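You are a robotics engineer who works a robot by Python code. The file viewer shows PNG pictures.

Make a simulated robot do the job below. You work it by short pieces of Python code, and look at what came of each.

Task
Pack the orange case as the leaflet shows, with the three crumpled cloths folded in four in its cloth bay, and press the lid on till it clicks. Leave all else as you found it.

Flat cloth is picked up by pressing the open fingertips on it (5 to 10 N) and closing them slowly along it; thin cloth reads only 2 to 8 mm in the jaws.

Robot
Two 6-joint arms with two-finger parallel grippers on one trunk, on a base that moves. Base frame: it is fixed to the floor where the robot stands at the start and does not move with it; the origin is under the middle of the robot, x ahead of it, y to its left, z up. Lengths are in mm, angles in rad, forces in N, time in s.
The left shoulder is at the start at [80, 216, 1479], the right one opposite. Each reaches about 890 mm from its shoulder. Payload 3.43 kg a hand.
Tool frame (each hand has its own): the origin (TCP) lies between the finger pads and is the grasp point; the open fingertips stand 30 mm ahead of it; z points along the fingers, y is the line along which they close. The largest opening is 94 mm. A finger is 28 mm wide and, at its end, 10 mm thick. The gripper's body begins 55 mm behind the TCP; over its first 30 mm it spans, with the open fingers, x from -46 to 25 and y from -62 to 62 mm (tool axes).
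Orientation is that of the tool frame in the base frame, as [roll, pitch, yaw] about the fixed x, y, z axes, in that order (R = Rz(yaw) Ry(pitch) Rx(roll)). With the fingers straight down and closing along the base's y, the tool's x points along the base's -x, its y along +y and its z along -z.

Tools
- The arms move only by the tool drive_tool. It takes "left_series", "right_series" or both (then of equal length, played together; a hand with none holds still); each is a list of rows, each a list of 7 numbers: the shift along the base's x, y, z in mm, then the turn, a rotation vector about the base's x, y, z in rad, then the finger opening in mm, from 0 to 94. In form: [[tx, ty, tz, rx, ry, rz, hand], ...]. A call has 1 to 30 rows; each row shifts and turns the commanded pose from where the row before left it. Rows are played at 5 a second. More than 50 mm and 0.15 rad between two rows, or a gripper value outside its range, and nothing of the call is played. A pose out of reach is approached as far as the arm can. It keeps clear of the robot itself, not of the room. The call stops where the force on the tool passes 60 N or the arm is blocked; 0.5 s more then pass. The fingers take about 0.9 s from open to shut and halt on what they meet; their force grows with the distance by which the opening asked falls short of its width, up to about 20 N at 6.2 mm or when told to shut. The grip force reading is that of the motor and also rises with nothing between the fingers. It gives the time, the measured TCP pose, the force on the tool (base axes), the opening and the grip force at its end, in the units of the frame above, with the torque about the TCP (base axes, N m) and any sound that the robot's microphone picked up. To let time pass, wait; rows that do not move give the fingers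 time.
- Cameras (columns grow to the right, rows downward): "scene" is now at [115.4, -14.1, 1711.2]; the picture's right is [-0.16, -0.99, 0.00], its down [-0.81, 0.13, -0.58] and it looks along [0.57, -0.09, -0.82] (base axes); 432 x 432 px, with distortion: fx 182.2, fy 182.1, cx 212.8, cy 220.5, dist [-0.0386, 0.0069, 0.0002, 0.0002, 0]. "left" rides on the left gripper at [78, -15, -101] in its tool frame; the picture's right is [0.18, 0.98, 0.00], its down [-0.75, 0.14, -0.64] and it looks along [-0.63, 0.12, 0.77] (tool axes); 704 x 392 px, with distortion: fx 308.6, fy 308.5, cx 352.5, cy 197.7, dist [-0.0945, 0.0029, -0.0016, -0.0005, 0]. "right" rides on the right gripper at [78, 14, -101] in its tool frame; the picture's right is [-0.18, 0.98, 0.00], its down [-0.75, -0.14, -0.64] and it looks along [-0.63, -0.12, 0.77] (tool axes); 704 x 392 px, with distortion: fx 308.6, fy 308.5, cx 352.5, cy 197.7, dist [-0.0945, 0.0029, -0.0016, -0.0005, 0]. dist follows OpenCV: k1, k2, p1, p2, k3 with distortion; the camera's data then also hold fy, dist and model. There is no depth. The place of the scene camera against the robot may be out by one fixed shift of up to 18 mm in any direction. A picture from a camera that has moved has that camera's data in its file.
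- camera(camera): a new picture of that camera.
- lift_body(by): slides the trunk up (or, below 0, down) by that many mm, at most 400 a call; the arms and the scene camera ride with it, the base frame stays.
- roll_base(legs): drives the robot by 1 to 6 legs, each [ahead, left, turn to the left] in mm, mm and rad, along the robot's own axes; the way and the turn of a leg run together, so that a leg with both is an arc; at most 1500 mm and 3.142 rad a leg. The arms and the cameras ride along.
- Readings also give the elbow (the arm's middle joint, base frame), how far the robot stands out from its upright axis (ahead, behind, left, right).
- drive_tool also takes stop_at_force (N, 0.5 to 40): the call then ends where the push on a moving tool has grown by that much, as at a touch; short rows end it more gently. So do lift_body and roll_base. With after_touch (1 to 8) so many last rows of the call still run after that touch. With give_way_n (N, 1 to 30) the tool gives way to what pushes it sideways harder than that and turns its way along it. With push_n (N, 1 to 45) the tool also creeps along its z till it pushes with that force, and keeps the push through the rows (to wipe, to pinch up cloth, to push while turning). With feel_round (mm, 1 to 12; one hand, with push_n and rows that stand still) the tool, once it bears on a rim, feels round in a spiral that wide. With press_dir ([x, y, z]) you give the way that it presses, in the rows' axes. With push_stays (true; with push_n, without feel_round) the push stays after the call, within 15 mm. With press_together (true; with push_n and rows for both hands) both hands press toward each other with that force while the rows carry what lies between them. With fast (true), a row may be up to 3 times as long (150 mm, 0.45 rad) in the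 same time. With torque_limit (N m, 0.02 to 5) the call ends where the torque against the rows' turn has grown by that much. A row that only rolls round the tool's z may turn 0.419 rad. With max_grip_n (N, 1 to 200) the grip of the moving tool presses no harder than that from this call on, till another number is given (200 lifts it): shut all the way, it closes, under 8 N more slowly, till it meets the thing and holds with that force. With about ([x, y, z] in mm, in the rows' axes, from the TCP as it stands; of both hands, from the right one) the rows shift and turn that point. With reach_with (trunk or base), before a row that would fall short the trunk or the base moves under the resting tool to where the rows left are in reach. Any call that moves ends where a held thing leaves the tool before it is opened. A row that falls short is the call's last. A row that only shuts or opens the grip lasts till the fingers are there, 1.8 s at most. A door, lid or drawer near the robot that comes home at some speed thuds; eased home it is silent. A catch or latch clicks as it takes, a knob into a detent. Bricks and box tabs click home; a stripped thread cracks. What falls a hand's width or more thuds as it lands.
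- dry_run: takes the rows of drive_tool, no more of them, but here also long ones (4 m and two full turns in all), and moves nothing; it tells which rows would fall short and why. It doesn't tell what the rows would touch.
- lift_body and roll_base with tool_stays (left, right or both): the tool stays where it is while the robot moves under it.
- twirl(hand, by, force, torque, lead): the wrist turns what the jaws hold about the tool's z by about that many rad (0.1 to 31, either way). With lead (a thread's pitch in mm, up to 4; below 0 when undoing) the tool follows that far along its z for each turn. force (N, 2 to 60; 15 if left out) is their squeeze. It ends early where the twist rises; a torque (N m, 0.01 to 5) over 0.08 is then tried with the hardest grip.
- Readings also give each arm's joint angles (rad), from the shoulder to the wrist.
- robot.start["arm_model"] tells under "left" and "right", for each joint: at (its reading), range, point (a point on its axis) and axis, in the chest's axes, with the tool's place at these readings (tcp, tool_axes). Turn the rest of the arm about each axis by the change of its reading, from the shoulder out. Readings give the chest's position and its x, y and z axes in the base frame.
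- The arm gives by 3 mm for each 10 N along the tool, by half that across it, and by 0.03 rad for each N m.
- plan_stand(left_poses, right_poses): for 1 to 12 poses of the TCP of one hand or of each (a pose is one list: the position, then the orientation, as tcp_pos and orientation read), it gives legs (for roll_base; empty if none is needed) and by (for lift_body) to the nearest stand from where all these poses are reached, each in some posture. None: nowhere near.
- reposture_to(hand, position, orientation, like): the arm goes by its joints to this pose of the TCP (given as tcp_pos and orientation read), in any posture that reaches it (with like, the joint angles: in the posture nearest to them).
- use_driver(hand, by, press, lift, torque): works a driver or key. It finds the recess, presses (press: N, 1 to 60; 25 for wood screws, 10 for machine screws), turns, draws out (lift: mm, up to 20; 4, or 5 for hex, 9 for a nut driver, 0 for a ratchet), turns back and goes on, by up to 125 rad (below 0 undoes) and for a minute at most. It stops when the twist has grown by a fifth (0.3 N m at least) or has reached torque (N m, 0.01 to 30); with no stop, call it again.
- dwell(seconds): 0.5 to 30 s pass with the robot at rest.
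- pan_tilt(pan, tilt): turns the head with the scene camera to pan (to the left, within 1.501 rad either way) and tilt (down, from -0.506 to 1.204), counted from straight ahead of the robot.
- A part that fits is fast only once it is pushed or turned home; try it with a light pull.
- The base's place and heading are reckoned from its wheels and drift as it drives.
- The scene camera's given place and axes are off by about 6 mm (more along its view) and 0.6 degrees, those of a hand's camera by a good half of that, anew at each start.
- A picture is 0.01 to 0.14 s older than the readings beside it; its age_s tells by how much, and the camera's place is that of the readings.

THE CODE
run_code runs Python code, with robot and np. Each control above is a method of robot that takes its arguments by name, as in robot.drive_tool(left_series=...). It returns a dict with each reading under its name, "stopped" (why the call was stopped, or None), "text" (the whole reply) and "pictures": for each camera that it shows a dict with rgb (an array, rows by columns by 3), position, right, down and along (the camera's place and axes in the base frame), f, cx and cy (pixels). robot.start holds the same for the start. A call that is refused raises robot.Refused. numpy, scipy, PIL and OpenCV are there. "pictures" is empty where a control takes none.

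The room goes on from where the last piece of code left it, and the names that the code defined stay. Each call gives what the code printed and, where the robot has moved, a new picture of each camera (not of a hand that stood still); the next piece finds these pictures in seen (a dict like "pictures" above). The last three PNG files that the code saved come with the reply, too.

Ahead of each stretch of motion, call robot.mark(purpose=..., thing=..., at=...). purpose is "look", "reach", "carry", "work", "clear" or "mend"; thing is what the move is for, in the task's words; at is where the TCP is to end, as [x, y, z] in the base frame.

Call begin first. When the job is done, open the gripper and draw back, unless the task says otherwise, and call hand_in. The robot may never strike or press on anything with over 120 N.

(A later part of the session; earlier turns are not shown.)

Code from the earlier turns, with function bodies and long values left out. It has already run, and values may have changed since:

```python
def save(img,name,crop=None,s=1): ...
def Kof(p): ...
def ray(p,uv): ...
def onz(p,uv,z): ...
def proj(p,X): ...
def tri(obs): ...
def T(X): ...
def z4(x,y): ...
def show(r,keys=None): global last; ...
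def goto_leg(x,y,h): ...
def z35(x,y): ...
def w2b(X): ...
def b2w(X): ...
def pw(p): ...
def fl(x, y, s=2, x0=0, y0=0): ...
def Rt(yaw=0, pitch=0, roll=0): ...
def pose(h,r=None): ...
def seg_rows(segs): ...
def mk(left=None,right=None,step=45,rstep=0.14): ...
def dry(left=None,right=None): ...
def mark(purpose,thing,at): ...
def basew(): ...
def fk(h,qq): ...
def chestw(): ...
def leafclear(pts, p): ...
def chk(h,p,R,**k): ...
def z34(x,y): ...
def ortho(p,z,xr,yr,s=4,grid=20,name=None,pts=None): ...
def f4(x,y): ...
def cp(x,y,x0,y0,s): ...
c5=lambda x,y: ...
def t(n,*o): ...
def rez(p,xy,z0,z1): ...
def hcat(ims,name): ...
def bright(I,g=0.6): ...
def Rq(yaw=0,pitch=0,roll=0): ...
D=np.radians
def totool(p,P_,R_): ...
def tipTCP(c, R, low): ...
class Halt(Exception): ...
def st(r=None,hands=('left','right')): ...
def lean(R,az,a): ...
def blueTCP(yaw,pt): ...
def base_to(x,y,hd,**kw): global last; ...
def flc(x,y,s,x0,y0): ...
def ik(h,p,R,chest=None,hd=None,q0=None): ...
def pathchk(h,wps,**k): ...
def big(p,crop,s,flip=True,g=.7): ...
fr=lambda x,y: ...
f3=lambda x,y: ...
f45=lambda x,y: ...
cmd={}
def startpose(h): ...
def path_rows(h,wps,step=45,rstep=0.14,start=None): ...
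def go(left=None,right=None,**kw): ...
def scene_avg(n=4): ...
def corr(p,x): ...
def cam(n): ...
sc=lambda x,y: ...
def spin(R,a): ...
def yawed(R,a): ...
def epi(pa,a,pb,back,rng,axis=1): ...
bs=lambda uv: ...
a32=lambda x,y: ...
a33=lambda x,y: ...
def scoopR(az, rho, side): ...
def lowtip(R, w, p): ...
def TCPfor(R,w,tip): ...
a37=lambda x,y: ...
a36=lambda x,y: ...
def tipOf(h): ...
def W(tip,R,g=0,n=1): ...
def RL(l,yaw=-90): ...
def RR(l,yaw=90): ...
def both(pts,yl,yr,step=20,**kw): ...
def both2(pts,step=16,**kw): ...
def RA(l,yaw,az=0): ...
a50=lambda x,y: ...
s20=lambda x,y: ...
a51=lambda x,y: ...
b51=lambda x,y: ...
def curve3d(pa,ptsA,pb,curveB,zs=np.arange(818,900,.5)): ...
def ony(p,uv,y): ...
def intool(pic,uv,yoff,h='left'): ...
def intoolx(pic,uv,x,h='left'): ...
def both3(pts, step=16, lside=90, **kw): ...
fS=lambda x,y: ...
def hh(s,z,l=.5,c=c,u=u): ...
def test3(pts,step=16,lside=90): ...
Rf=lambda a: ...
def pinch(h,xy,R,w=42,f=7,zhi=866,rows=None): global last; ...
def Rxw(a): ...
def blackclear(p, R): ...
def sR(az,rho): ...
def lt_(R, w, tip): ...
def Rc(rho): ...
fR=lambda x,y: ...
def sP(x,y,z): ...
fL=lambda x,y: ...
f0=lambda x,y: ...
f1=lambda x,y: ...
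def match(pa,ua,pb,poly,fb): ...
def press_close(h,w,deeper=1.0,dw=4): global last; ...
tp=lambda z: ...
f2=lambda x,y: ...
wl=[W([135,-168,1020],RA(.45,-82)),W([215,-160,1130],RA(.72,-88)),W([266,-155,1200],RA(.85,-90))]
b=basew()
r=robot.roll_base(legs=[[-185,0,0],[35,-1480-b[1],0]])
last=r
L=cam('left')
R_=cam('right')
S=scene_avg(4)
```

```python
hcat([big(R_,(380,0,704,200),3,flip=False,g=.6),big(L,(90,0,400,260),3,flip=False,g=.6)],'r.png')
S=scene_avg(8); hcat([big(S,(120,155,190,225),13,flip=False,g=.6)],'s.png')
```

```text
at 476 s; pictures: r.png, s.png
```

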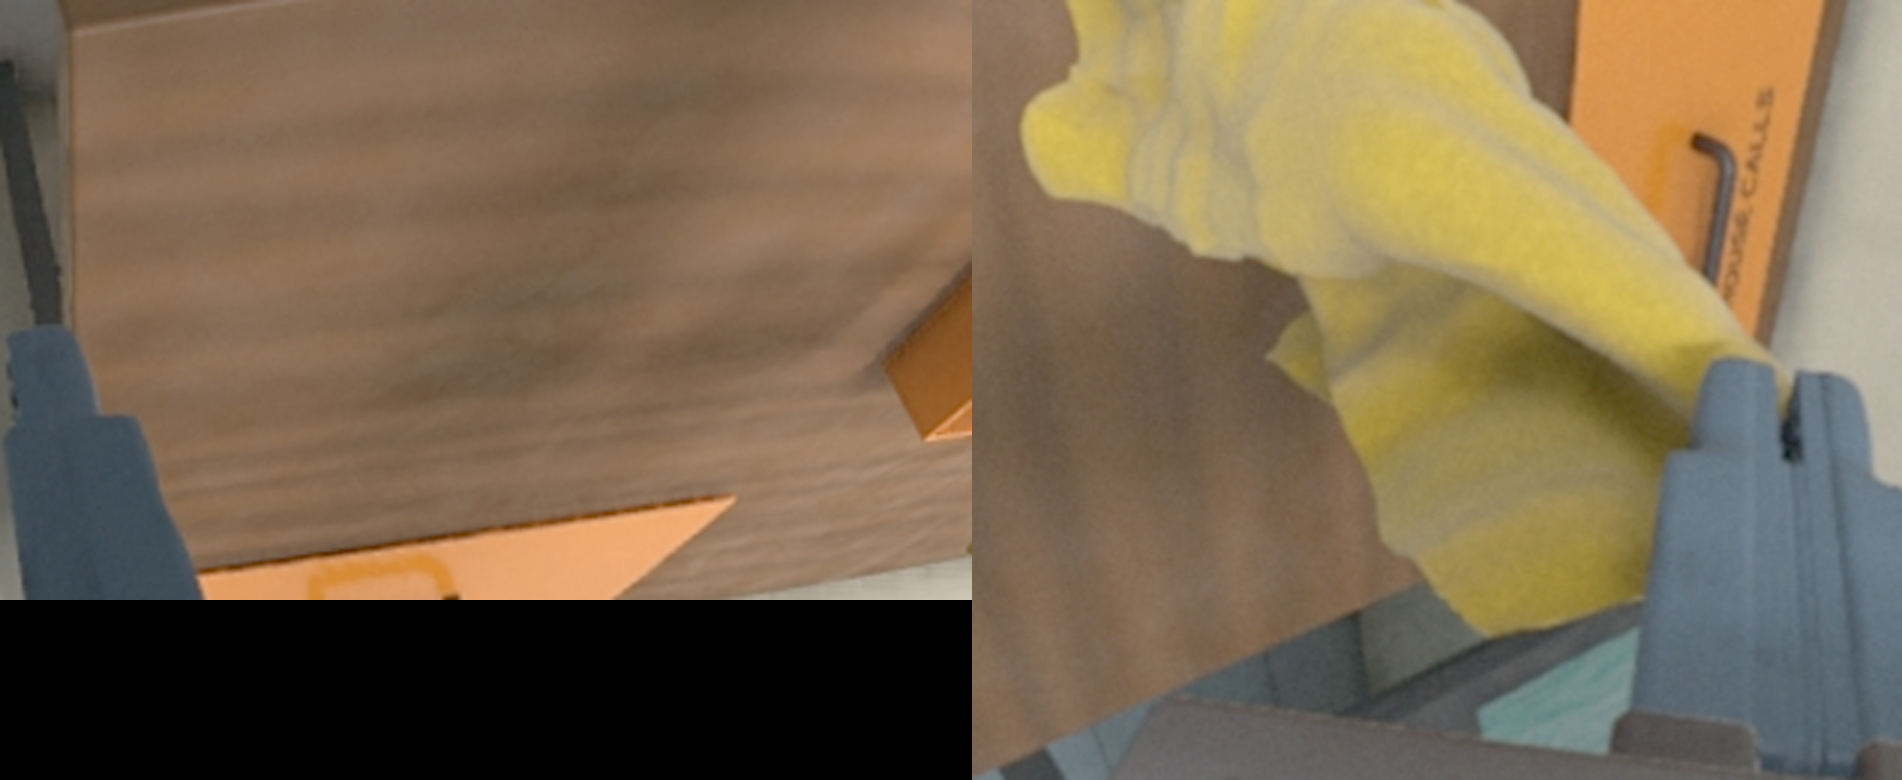

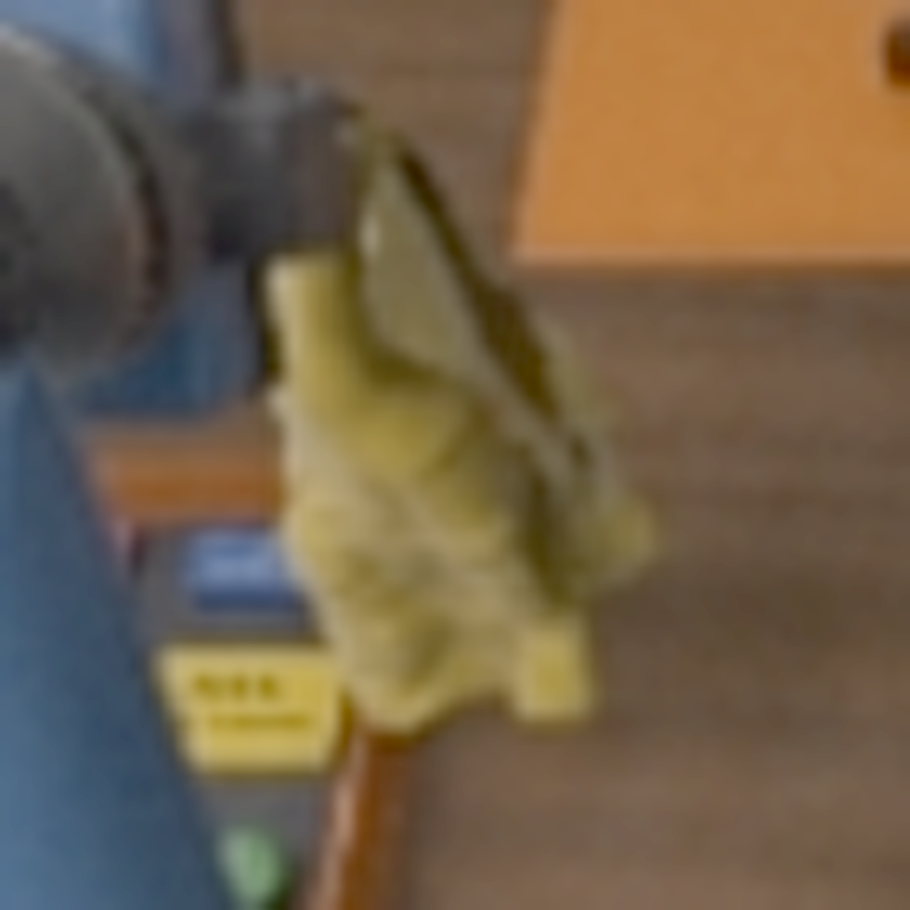

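```python
S=scene_avg(6); L=cam('left'); R_=cam('right')
from PIL import Image
Image.fromarray(S['rgb']).resize((1296,1296),Image.LANCZOS).save('s.png')
Image.fromarray(L['rgb']).resize((1408,784),Image.LANCZOS).save('l.png')
Image.fromarray(R_['rgb']).resize((1408,784),Image.LANCZOS).save('r.png')
print(pose('left'),pose('right'),basew(),chestw())
```

```text
(array([  100.9, -1249.6,  1219.4]), array([[-0. ,  0.7,  0.8],
       [ 1. ,  0. ,  0. ],
       [-0. ,  0.8, -0.7]])) (array([  -68.6, -1676.7,  1014.8]), array([[-0.9, -0. ,  0.4],
       [-0. ,  1. ,  0. ],
       [-0.4,  0. , -0.9]])) [ -412.4 -1493.5     0. ] (array([ -411.7, -1492.9,  1438.5]), np.float64(0.01016724603275887))
at 476 s; pictures: s.png, l.png, r.png
```

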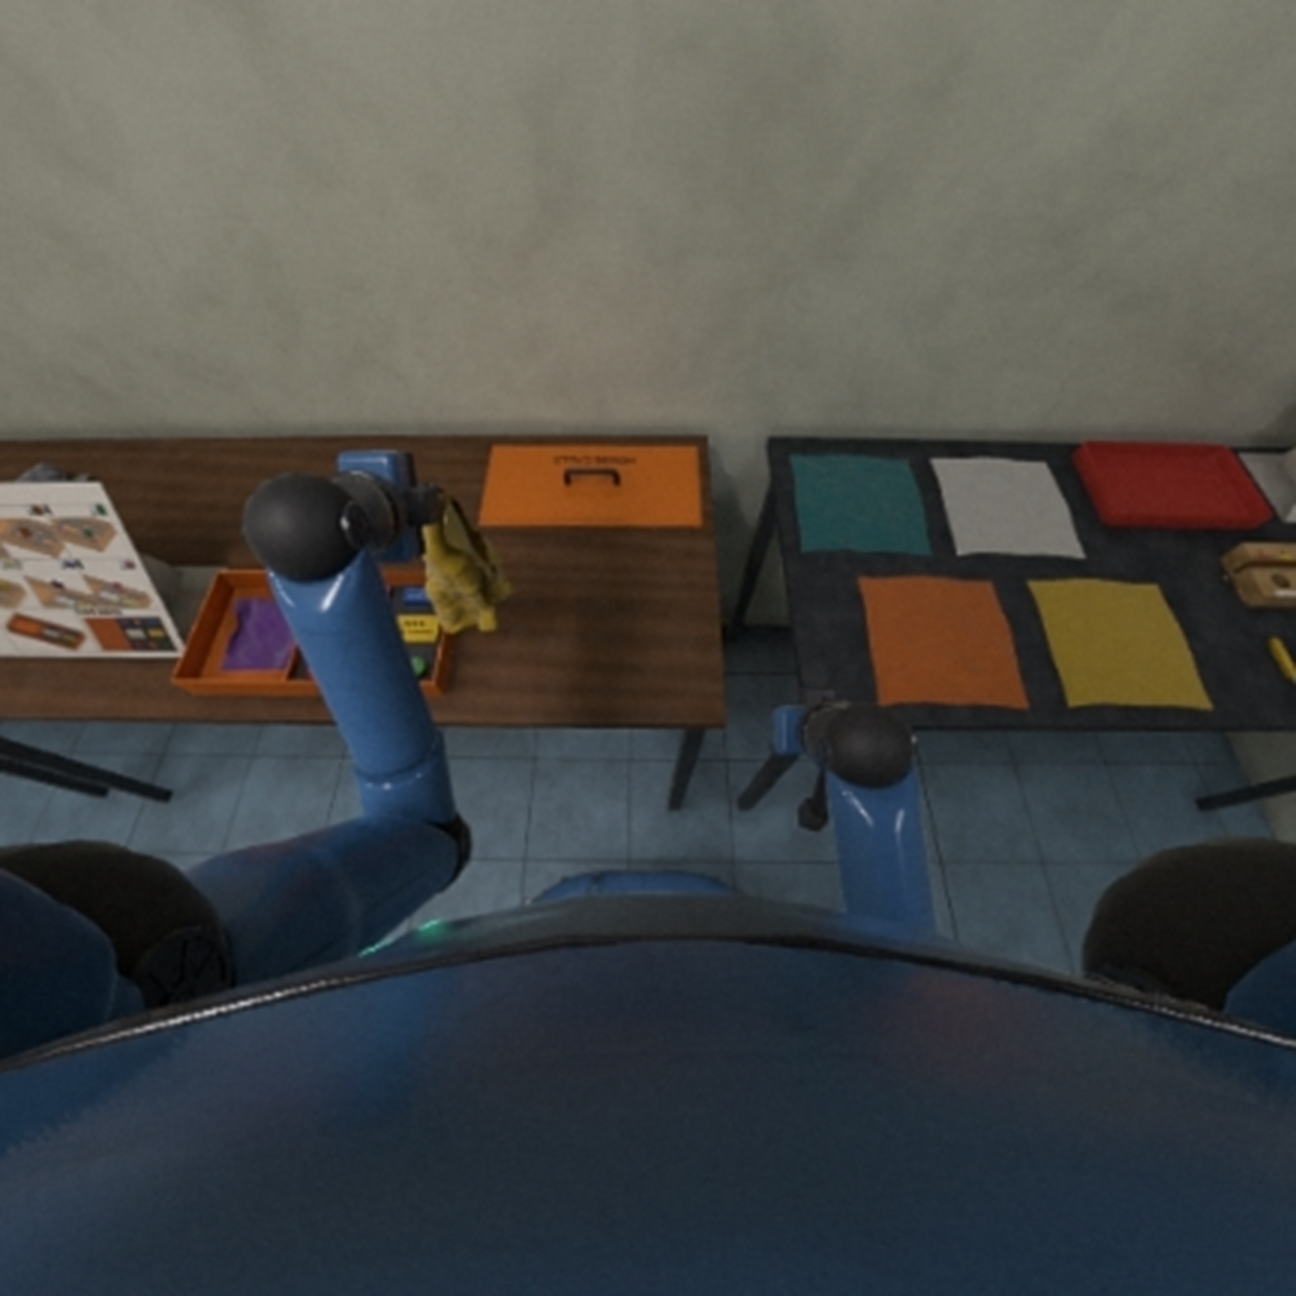

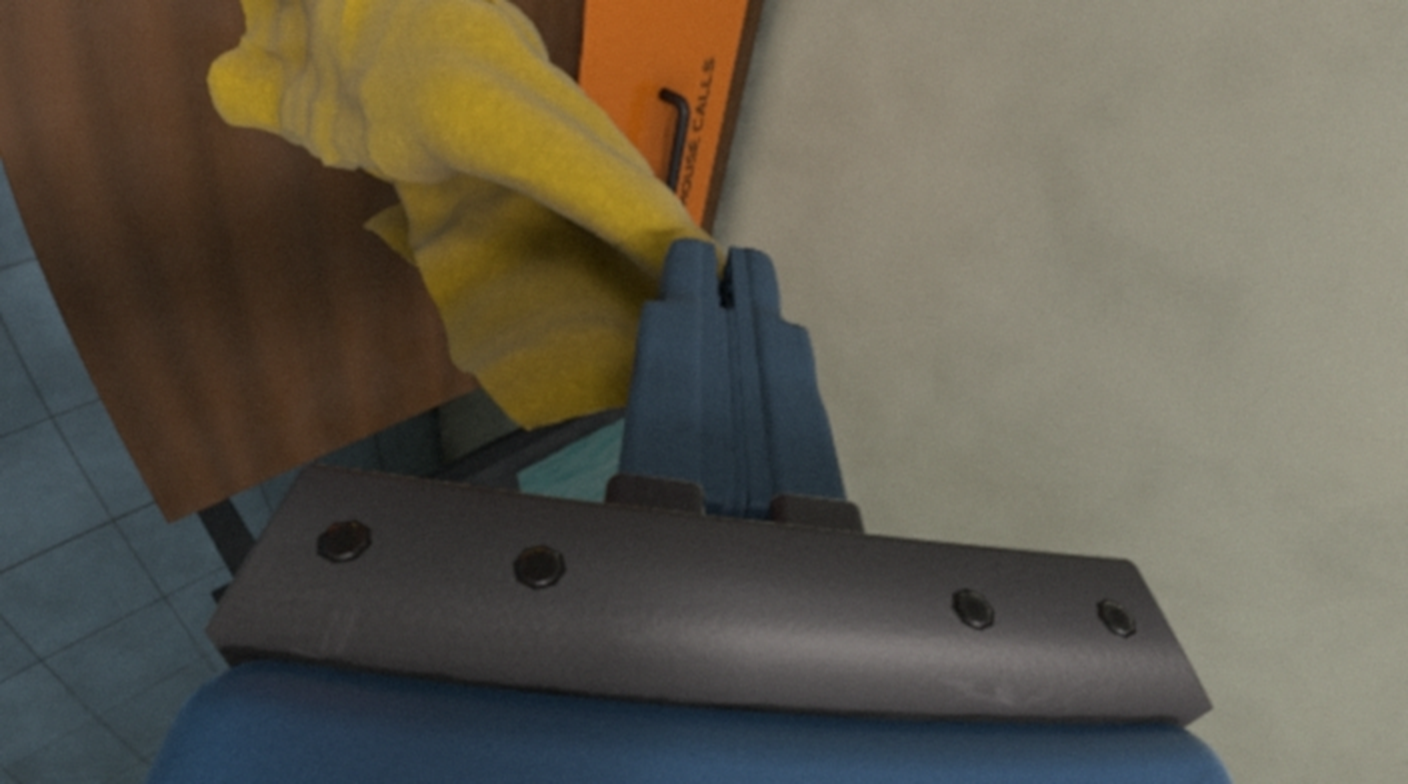

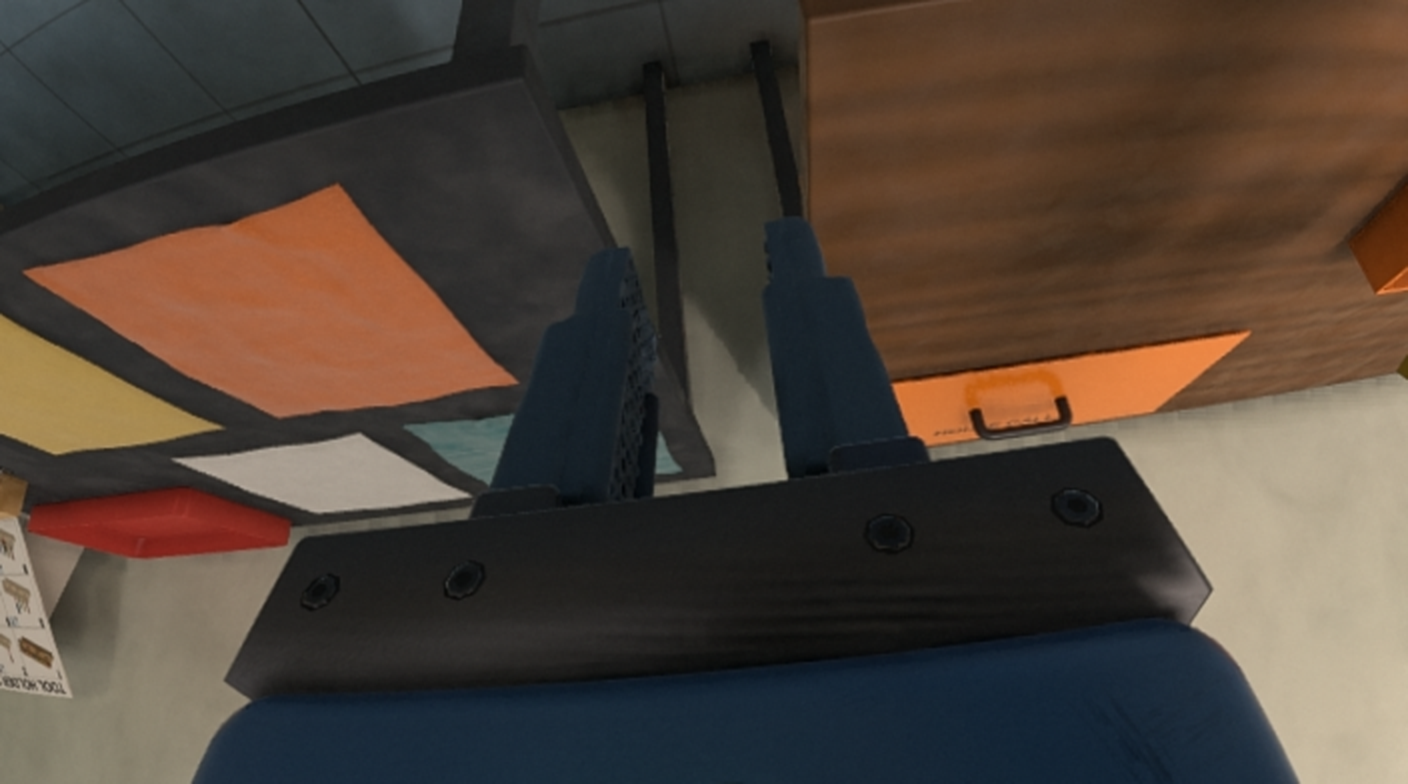

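```python
np.set_printoptions(precision=2,suppress=True)
print(RA(.85,-90)); print(RA(.55,90)); print(RA(.55,0)); print(sR(76,57)); print(scoopR(np.radians(10),np.radians(45),1))
print(onz(R_,(404,11),820.5), onz(R_,(405,60),820.5))
```

```text
[[-0.    0.66  0.75]
 [ 1.    0.    0.  ]
 [-0.    0.75 -0.66]]
[[-0.   -0.85  0.52]
 [-1.    0.    0.  ]
 [-0.   -0.52 -0.85]]
[[-0.85  0.    0.52]
 [ 0.    1.    0.  ]
 [-0.52  0.   -0.85]]
[[-0.97  0.13  0.2 ]
 [ 0.24  0.53  0.81]
 [-0.    0.84 -0.54]]
[[ 0.17 -0.7   0.7 ]
 [-0.98 -0.12  0.12]
 [-0.   -0.71 -0.71]]
[   -5.06 -1622.29   820.5 ] [   50.27 -1622.04   820.5 ]
at 476 s; pictures: none, as the robot has not moved
```

```python
S=scene_avg(12)
a=big(S,(130,150,180,220),14,flip=False,g=.6)
a.save('a.png') if hasattr(a,'save') else Image.fromarray(a).save('a.png')
b=big(L,(80,0,400,240),4,flip=False,g=.8)
b.save('b.png') if hasattr(b,'save') else Image.fromarray(b).save('b.png')
t('C3',(L,(181,112)),(S,(170.5,196.5)))
```

```text
C3 [  116.67 -1304.37  1020.49] [0.79 0.79]
at 476 s; pictures: a.png, b.png
```

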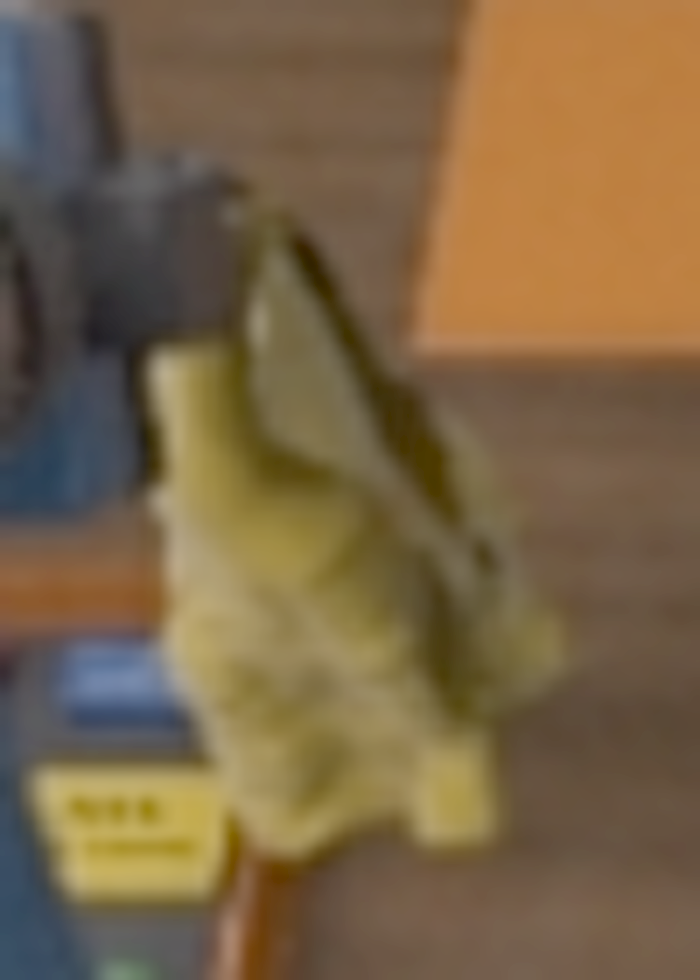

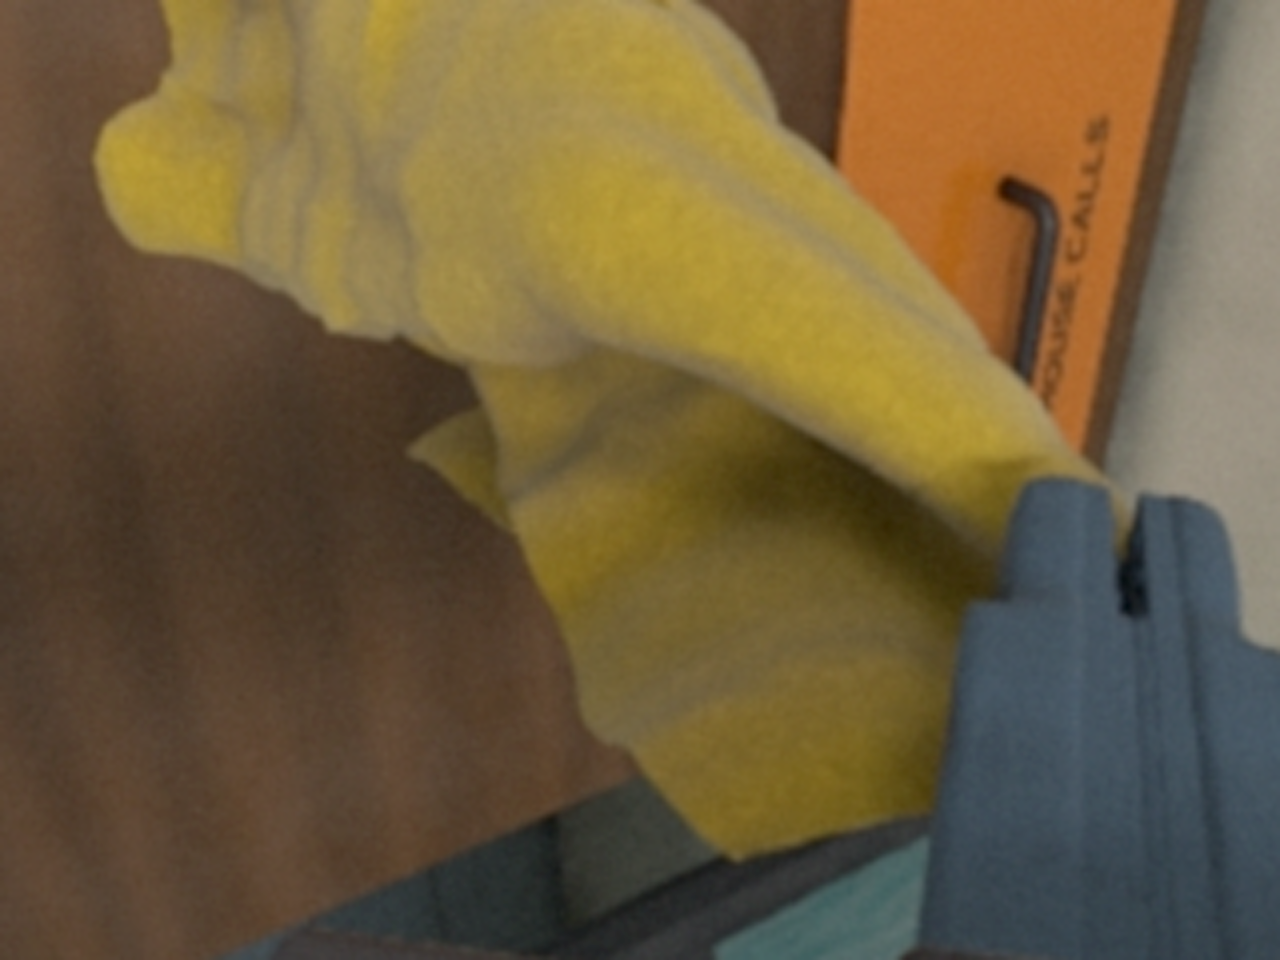

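```python
from PIL import ImageDraw
def epi(pa,uv,pb,crop,s,ds,name,g=.6):
    im=big(pb,crop,s,flip=False,g=g); dr=ImageDraw.Draw(im)
    d=ray(pa,uv); o=np.array(pa['position'])
    d=np.array(d[1]) if isinstance(d,tuple) else np.array(d)
    d=d/np.linalg.norm(d)
    for k in ds:
        X=o+k*d; u=np.ravel(proj(pb,X)); x=(u[0]+.5-crop[0])*s; y=(u[1]+.5-crop[1])*s
        dr.ellipse([x-3,y-3,x+3,y+3],fill='red'); dr.text((x+5,y),str(k),fill='cyan'); print(k,X)
    im.save(name)
print(L['position'], ray(L,(263.5,214)))
epi(L,(263.5,214),S,(130,150,180,220),14,range(120,220,10),'a.png')
print(proj(S,tipOf('left')))
```

```text
[   14.69 -1171.56  1275.  ] [[ 0.44 -0.69 -0.57]]
120 [[   67.04 -1254.64  1206.03]]
130 [[   71.4  -1261.56  1200.28]]
140 [[   75.76 -1268.49  1194.53]]
150 [[   80.13 -1275.41  1188.78]]
160 [[   84.49 -1282.33  1183.03]]
170 [[   88.85 -1289.26  1177.29]]
180 [[   93.21 -1296.18  1171.54]]
190 [[   97.58 -1303.1   1165.79]]
200 [[  101.94 -1310.02  1160.04]]
210 [[  106.3  -1316.95  1154.29]]
[[143.08 163.92]]
at 476 s; pictures: a.png
```

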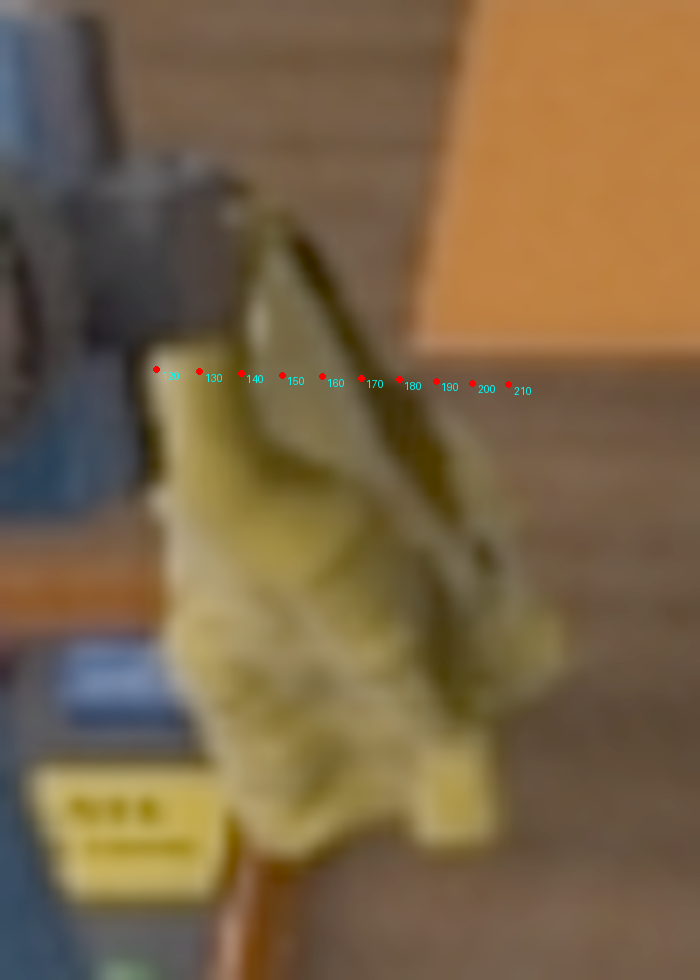

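```python
np.set_printoptions(precision=1,suppress=True)
C3=np.array([116.7,-1304.4,1020.5])
print(last['right_joint angles'], last['left_joint angles'])
print([ (np.round(j['range'],2)) for j in robot.start['arm_model']['right']['joints']] if 'joints' in robot.start['arm_model']['right'] else robot.start['arm_model']['right'].keys())
for yw in (45,60,75,90):
    for pt in (.9,1.1,1.3,1.5):
        R=Rq(D(yw),pt); print(yw,pt,end=' '); chk('right',C3-15*R[:,2],R)
```

```text
[-0.154, -0.464, 0.0, 2.475, -0.061, -1.562, 0.141] [0.08, 0.185, 0.0, 2.48, 0.063, -1.813, -1.606]
dict_keys(['at', 'range', 'point', 'axis', 'slides', 'tcp', 'tool_axes'])
45 0.9 right [  108.4 -1312.7  1029.8] err 0.0 [-0.7, 0.22, 0.0, 1.66, 0.07, -0.99, -0.08] elbow [ -241.9 -1631.5  1093.5] leaf 607
45 1.1 right [  107.2 -1313.9  1027.3] err 0.0 [-0.7, 0.14, 0.0, 1.65, 0.1, -0.7, -0.11] elbow [ -262.9 -1650.2  1085.2] leaf 608
45 1.3 right [  106.5 -1314.6  1024.5] err 0.0 [-0.7, 0.09, 0.0, 1.59, 0.2, -0.39, -0.21] elbow [ -276.3 -1662.   1081.3] leaf 608
45 1.5 right [  106.1 -1315.   1021.6] err 0.0 [-0.7, 0.08, 0.0, 1.47, 1.03, -0.09, -1.04] elbow [ -279.5 -1664.9  1080.4] leaf 609
60 0.9 right [  110.8 -1314.6  1029.8] err 0.0 [-0.6, 0.25, 0.0, 1.62, 0.39, -1.06, -0.48] elbow [ -226.1 -1634.6  1097.2] leaf 608
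60 1.1 right [  110.  -1316.   1027.3] err 0.0 [-0.58, 0.18, 0.0, 1.61, 0.57, -0.82, -0.63] elbow [ -245.6 -1651.3  1088.8] leaf 609
60 1.3 right [  109.5 -1316.9  1024.5] err 0.0 [-0.56, 0.14, 0.0, 1.54, 0.9, -0.6, -0.94] elbow [ -257.9 -1661.3  1084.6] leaf 610
60 1.5 right [  109.2 -1317.4  1021.6] err 0.0 [-0.55, 0.13, 0.0, 1.41, 1.48, -0.48, -1.51] elbow [ -260.1 -1663.6  1083.9] leaf 610
75 0.9 right [  113.7 -1315.7  1029.8] err 0.0 [-0.52, 0.32, 0.0, 1.52, 0.63, -1.19, -0.81] elbow [ -199.9 -1631.2  1107. ] leaf 609
75 1.1 right [  113.2 -1317.3  1027.3] err 0.0 [-0.49, 0.27, 0.0, 1.49, 0.86, -1.02, -0.99] elbow [ -214.6 -1645.5  1098.7] leaf 610
75 1.3 right [  113.  -1318.4  1024.5] err 0.0 [-0.46, 0.23, 0.0, 1.41, 1.16, -0.9, -1.25] elbow [ -223.  -1653.5  1094.6] leaf 611
75 1.5 right [  112.8 -1318.9  1021.6] err 0.0 [-0.45, 0.23, 0.0, 1.27, 1.54, -0.85, -1.6] elbow [ -222.2 -1654.9  1094.7] leaf 611
90 0.9 right [  116.7 -1316.1  1029.8] err 0.0 [-0.47, 0.43, 0.0, 1.36, 0.79, -1.35, -1.09] elbow [ -165.8 -1622.8  1124.7] leaf 609
90 1.1 right [  116.7 -1317.8  1027.3] err 0.0 [-0.42, 0.39, 0.0, 1.3, 1.02, -1.25, -1.25] elbow [ -173.3 -1635.   1117.9] leaf 610
90 1.3 right [  116.7 -1318.9  1024.5] err 0.0 [-0.39, 0.38, 0.0, 1.2, 1.28, -1.18, -1.45] elbow [ -175.2 -1641.5  1115.5] leaf 611
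90 1.5 right [  116.7 -1319.4  1021.6] err 0.0 [-0.38, 0.4, 0.0, 1.03, 1.55, -1.17, -1.7] elbow [ -168.8 -1641.4  1118.7] leaf 611
at 476 s; pictures: none, as the robot has not moved
```

```python
Rg=Rq(D(70),1.15)
mark('reach','yellow cloth',C3-15*Rg[:,2])
go(right=[W(C3-70*Rg[:,2],Rg,60)],step=40)
L=cam('left'); R_=cam('right'); S=scene_avg(4)
big(R_,(0,0,704,392),2).save('a.png'); big(L,(0,0,704,392),2,flip=False).save('b.png')
print(proj(R_,C3))
```

```text
right [   85.7 -1388.3  1062.3] ypr [70.3 66.1 -0.4] F [-1.   1.8 -0.5] w 59.5 gf 0.1
[[353.6  93.4]]
at 479 s; pictures: scene, right, a.png, b.png
```

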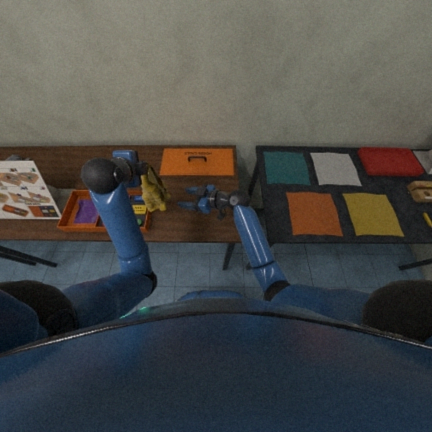

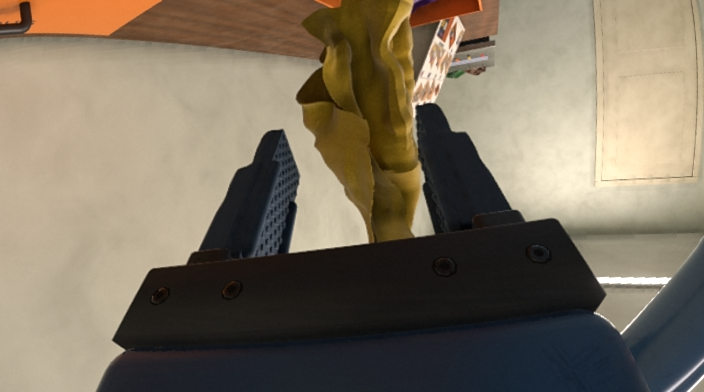

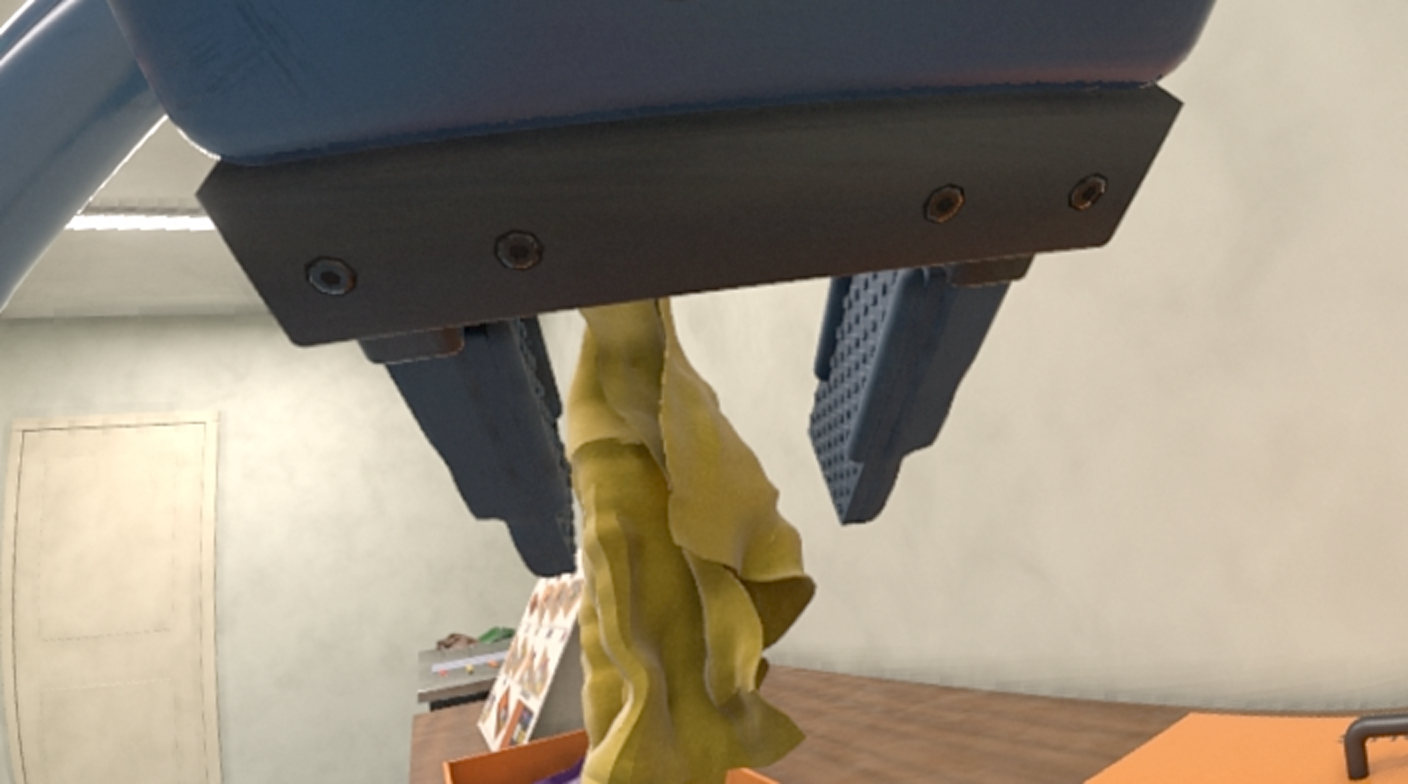

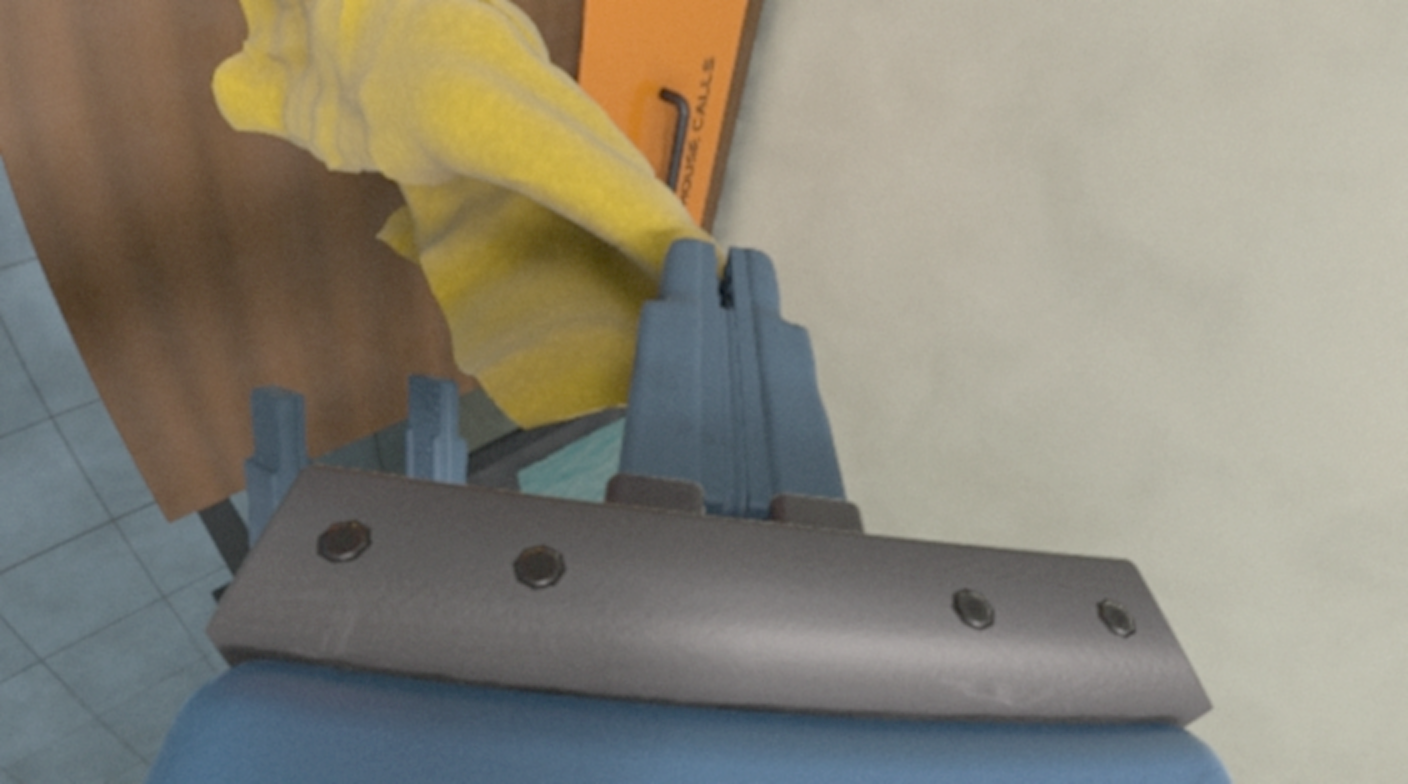

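```python
L=cam('left'); R_=cam('right')
a=big(R_,(280,140,430,392),4,g=.6); b=big(L,(150,60,300,230),5,flip=False)
hcat([a,b],'a.png')
d=ray(L,(188,118))[0]; o=np.array(L['position'])
for k in range(280,340,10):
    X=o+k*d; u=np.ravel(proj(R_,X)); print(k,X,u,((703-u[0]+.5-280)*4,(391-u[1]+.5-140)*4))
```

```text
280 [  112.8 -1298.1  1045. ] [368.3 128.6] (np.float64(220.8020593408694), np.float64(491.5237405612613))
290 [  116.3 -1302.6  1036.8] [359.3 117.9] (np.float64(256.9985937589752), np.float64(534.3144009830849))
300 [  119.8 -1307.1  1028.6] [349.8 106.8] (np.float64(294.7174257715749), np.float64(578.7606006041076))
310 [  123.3 -1311.7  1020.4] [340.   95.3] (np.float64(334.00395616599553), np.float64(624.8959671753239))
320 [  126.7 -1316.2  1012.2] [329.8  83.3] (np.float64(374.8973705146591), np.float64(672.7440929729364))
330 [  130.2 -1320.7  1004. ] [319.1  70.9] (np.float64(417.4281573331848), np.float64(722.3152223600684))
at 479 s; pictures: a.png
```

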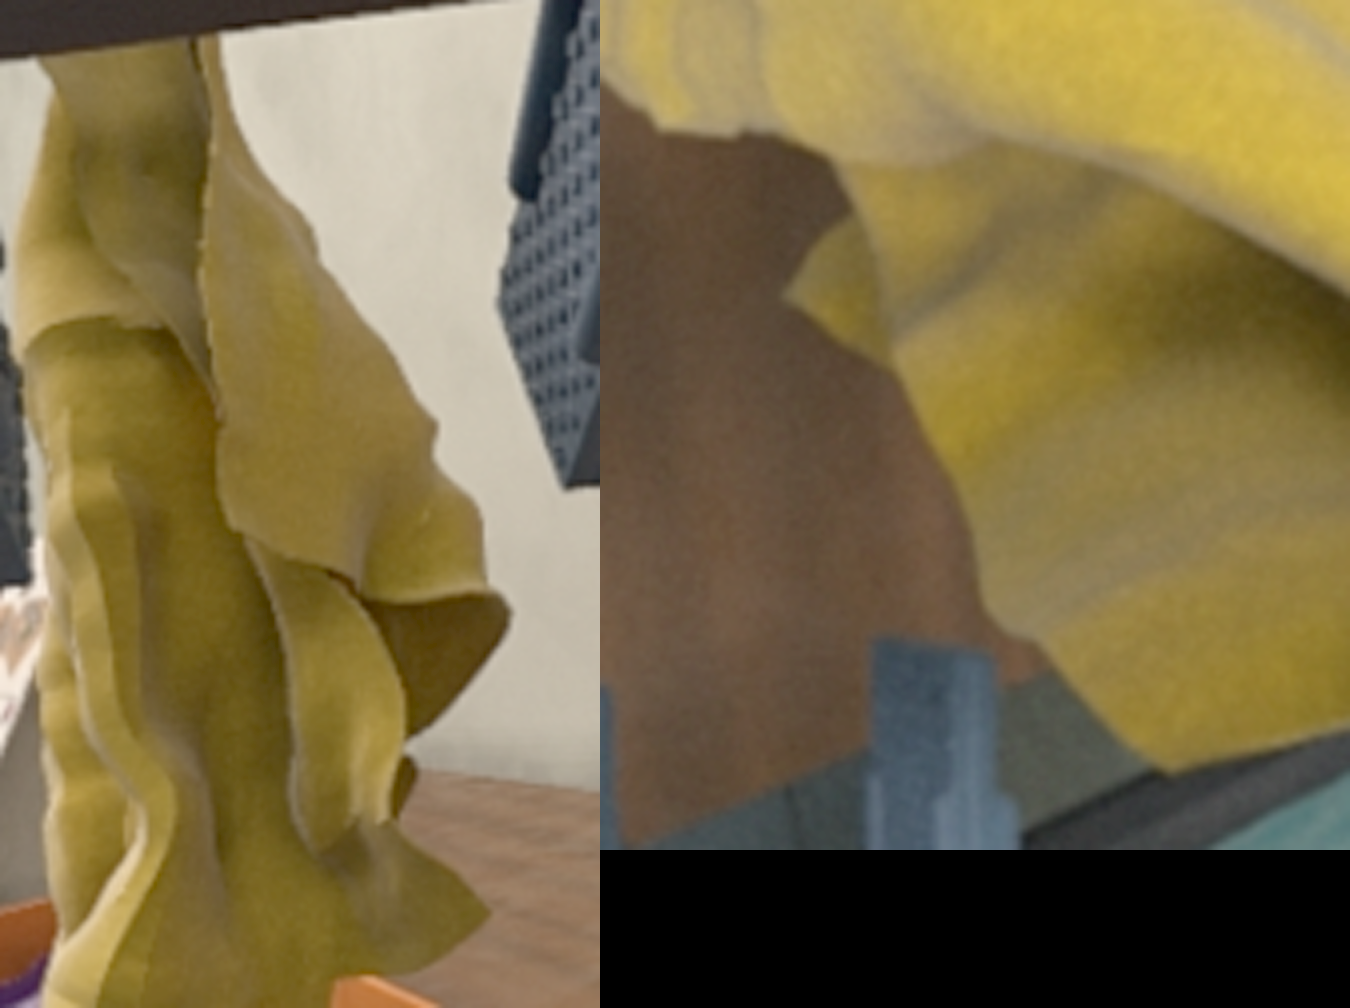

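```python
C3=t('C3',(R_,fl(229,524,4,280,140)),(L,cp(783-600,297,150,60,5)))
for lp in [(820,240),(850,215)]:
    best=None
    pl=np.array([(229,524),(270,547),(330,570),(365,595),(420,600),(490,588),(510,608)],float)
    for i in range(len(pl)-1):
        for a in np.linspace(0,1,20):
            q=pl[i]*(1-a)+pl[i+1]*a
            X,e=tri([(R_,fl(q[0],q[1],4,280,140)),(L,cp(lp[0]-600,lp[1],150,60,5))])
            if best is None or sum(e)<best[0]: best=(sum(e),X,q)
    print(lp,best)
for lp in [(840,335),(890,368)]:
    best=None
    pl=np.array([(229,524),(218,480),(218,420),(208,350),(198,270),(208,180)],float)
    for i in range(len(pl)-1):
        for a in np.linspace(0,1,20):
            q=pl[i]*(1-a)+pl[i+1]*a
            X,e=tri([(R_,fl(q[0],q[1],4,280,140)),(L,cp(lp[0]-600,lp[1],150,60,5))])
            if best is None or sum(e)<best[0]: best=(sum(e),X,q)
    print(lp,best)
S=scene_avg(8); print(proj(S,C3)); big(S,(130,150,200,220),12,flip=False,g=.6).save('a.png')
L2=cam('left'); R2=cam('right'); print(np.abs(L2['rgb'].astype(float)-L['rgb']).mean())
```

```text
C3 [  112.8 -1301.2  1039.6] [0.7 0.7]
(820, 240) (np.float64(0.02945633039644567), array([  123.8, -1296.6,  1032.9]), array([285.8, 553.1]))
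(850, 215) (np.float64(0.090359819868955), array([  131.3, -1295.2,  1029.3]), array([323.7, 567.6]))
(840, 335) (np.float64(0.1652825107814357), array([  113.7, -1299.8,  1058.4]), array([216.9, 412.6]))
(890, 368) (np.float64(0.1932414314245865), array([  114.4, -1298.8,  1072.8]), array([205.9, 333.2]))
[[168.7 194.5]]
14.197799503324056
at 479 s; pictures: a.png
```

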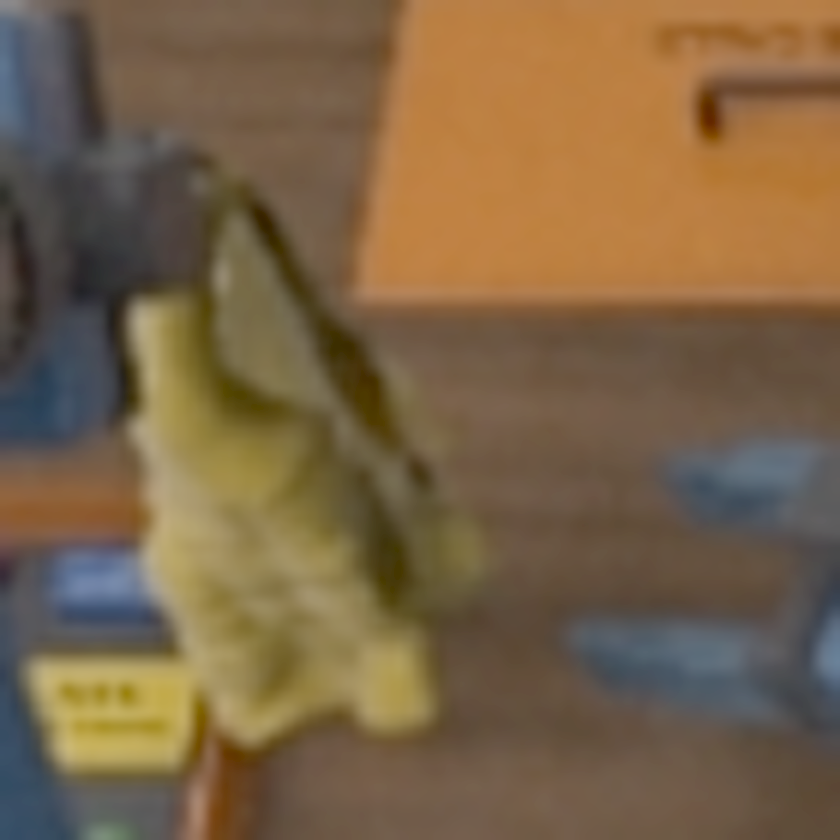

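```python
def curve_match(pa,uvs,pb,poly):
    out=[]
    poly=np.array(poly,float)
    for uv in uvs:
        best=None
        for i in range(len(poly)-1):
            for a in np.linspace(0,1,15):
                q=poly[i]*(1-a)+poly[i+1]*a
                X,e=tri([(pb,tuple(q)),(pa,tuple(uv))])
                if best is None or sum(e)<best[0]: best=(sum(e),X,q)
        print(np.array(uv),'->',best[1],'err %.1f'%best[0],best[2]); out.append(best[1])
    return out
pr=[fl(x,y,4,280,140) for x,y in [(72,110),(78,180),(115,265),(165,315),(210,390),(245,540),(280,620),(292,700),(296,790),(318,855)]]
pl=[cp(x-600,y,150,60,5) for x,y in [(985,610),(965,520),(930,430),(892,350),(878,270),(860,210),(835,160)]]
curve_match(L,pl,R_,pr);
```

```text
[226.6 181.6] -> [   96.9 -1304.6  1118.3] err 11.3 [405.4 223.9]
[222.6 163.6] -> [   98.1 -1292.4  1119.6] err 3.1 [405.4 223.9]
[215.6 145.6] -> [   99.4 -1284.   1112.5] err 0.2 [404.4 212.6]
[208.  129.6] -> [  103.6 -1281.7  1095.8] err 0.2 [397.3 191.2]
[205.2 113.6] -> [  118.2 -1287.2  1064.3] err 0.0 [370.9 153.9]
[201.6 101.6] -> [  121.1 -1282.   1054.7] err 0.3 [367.8 140.5]
[196.6  91.6] -> [  123.4 -1278.8  1042.7] err 0.2 [364.  124.4]
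at 479 s; pictures: none, as the robot has not moved
```

```python
Rg=Rq(D(32),1.28)
aim=C3+np.array([0,0,5])-4*Rg[:,1]
print(Rg)
mark('reach','yellow cloth',aim-16*Rg[:,2])
go(right=[W([84,-1342,1054],Rq(D(48),1.22),36),W(aim-16*Rg[:,2],Rg,24)],step=16,rstep=.12)
L=cam('left'); R_=cam('right')
a=big(R_,(240,140,430,392),4,g=.6); b=big(L,(120,60,300,230),5,flip=False)
hcat([a,b],'a.png'); print(proj(R_,C3),proj(L,C3))
```

```text
[[-0.2 -0.5  0.8]
 [-0.2  0.8  0.5]
 [-1.   0.  -0.3]]
  right [   77.4 -1328.6  1057.7] ypr [31.7 73.3  0.4] F [-0.5  1.   0.8] w 23.5 gf 0.1
[[359.3 123.7]] [[185.6 118.3]]
at 481 s; pictures: scene, right, a.png
```

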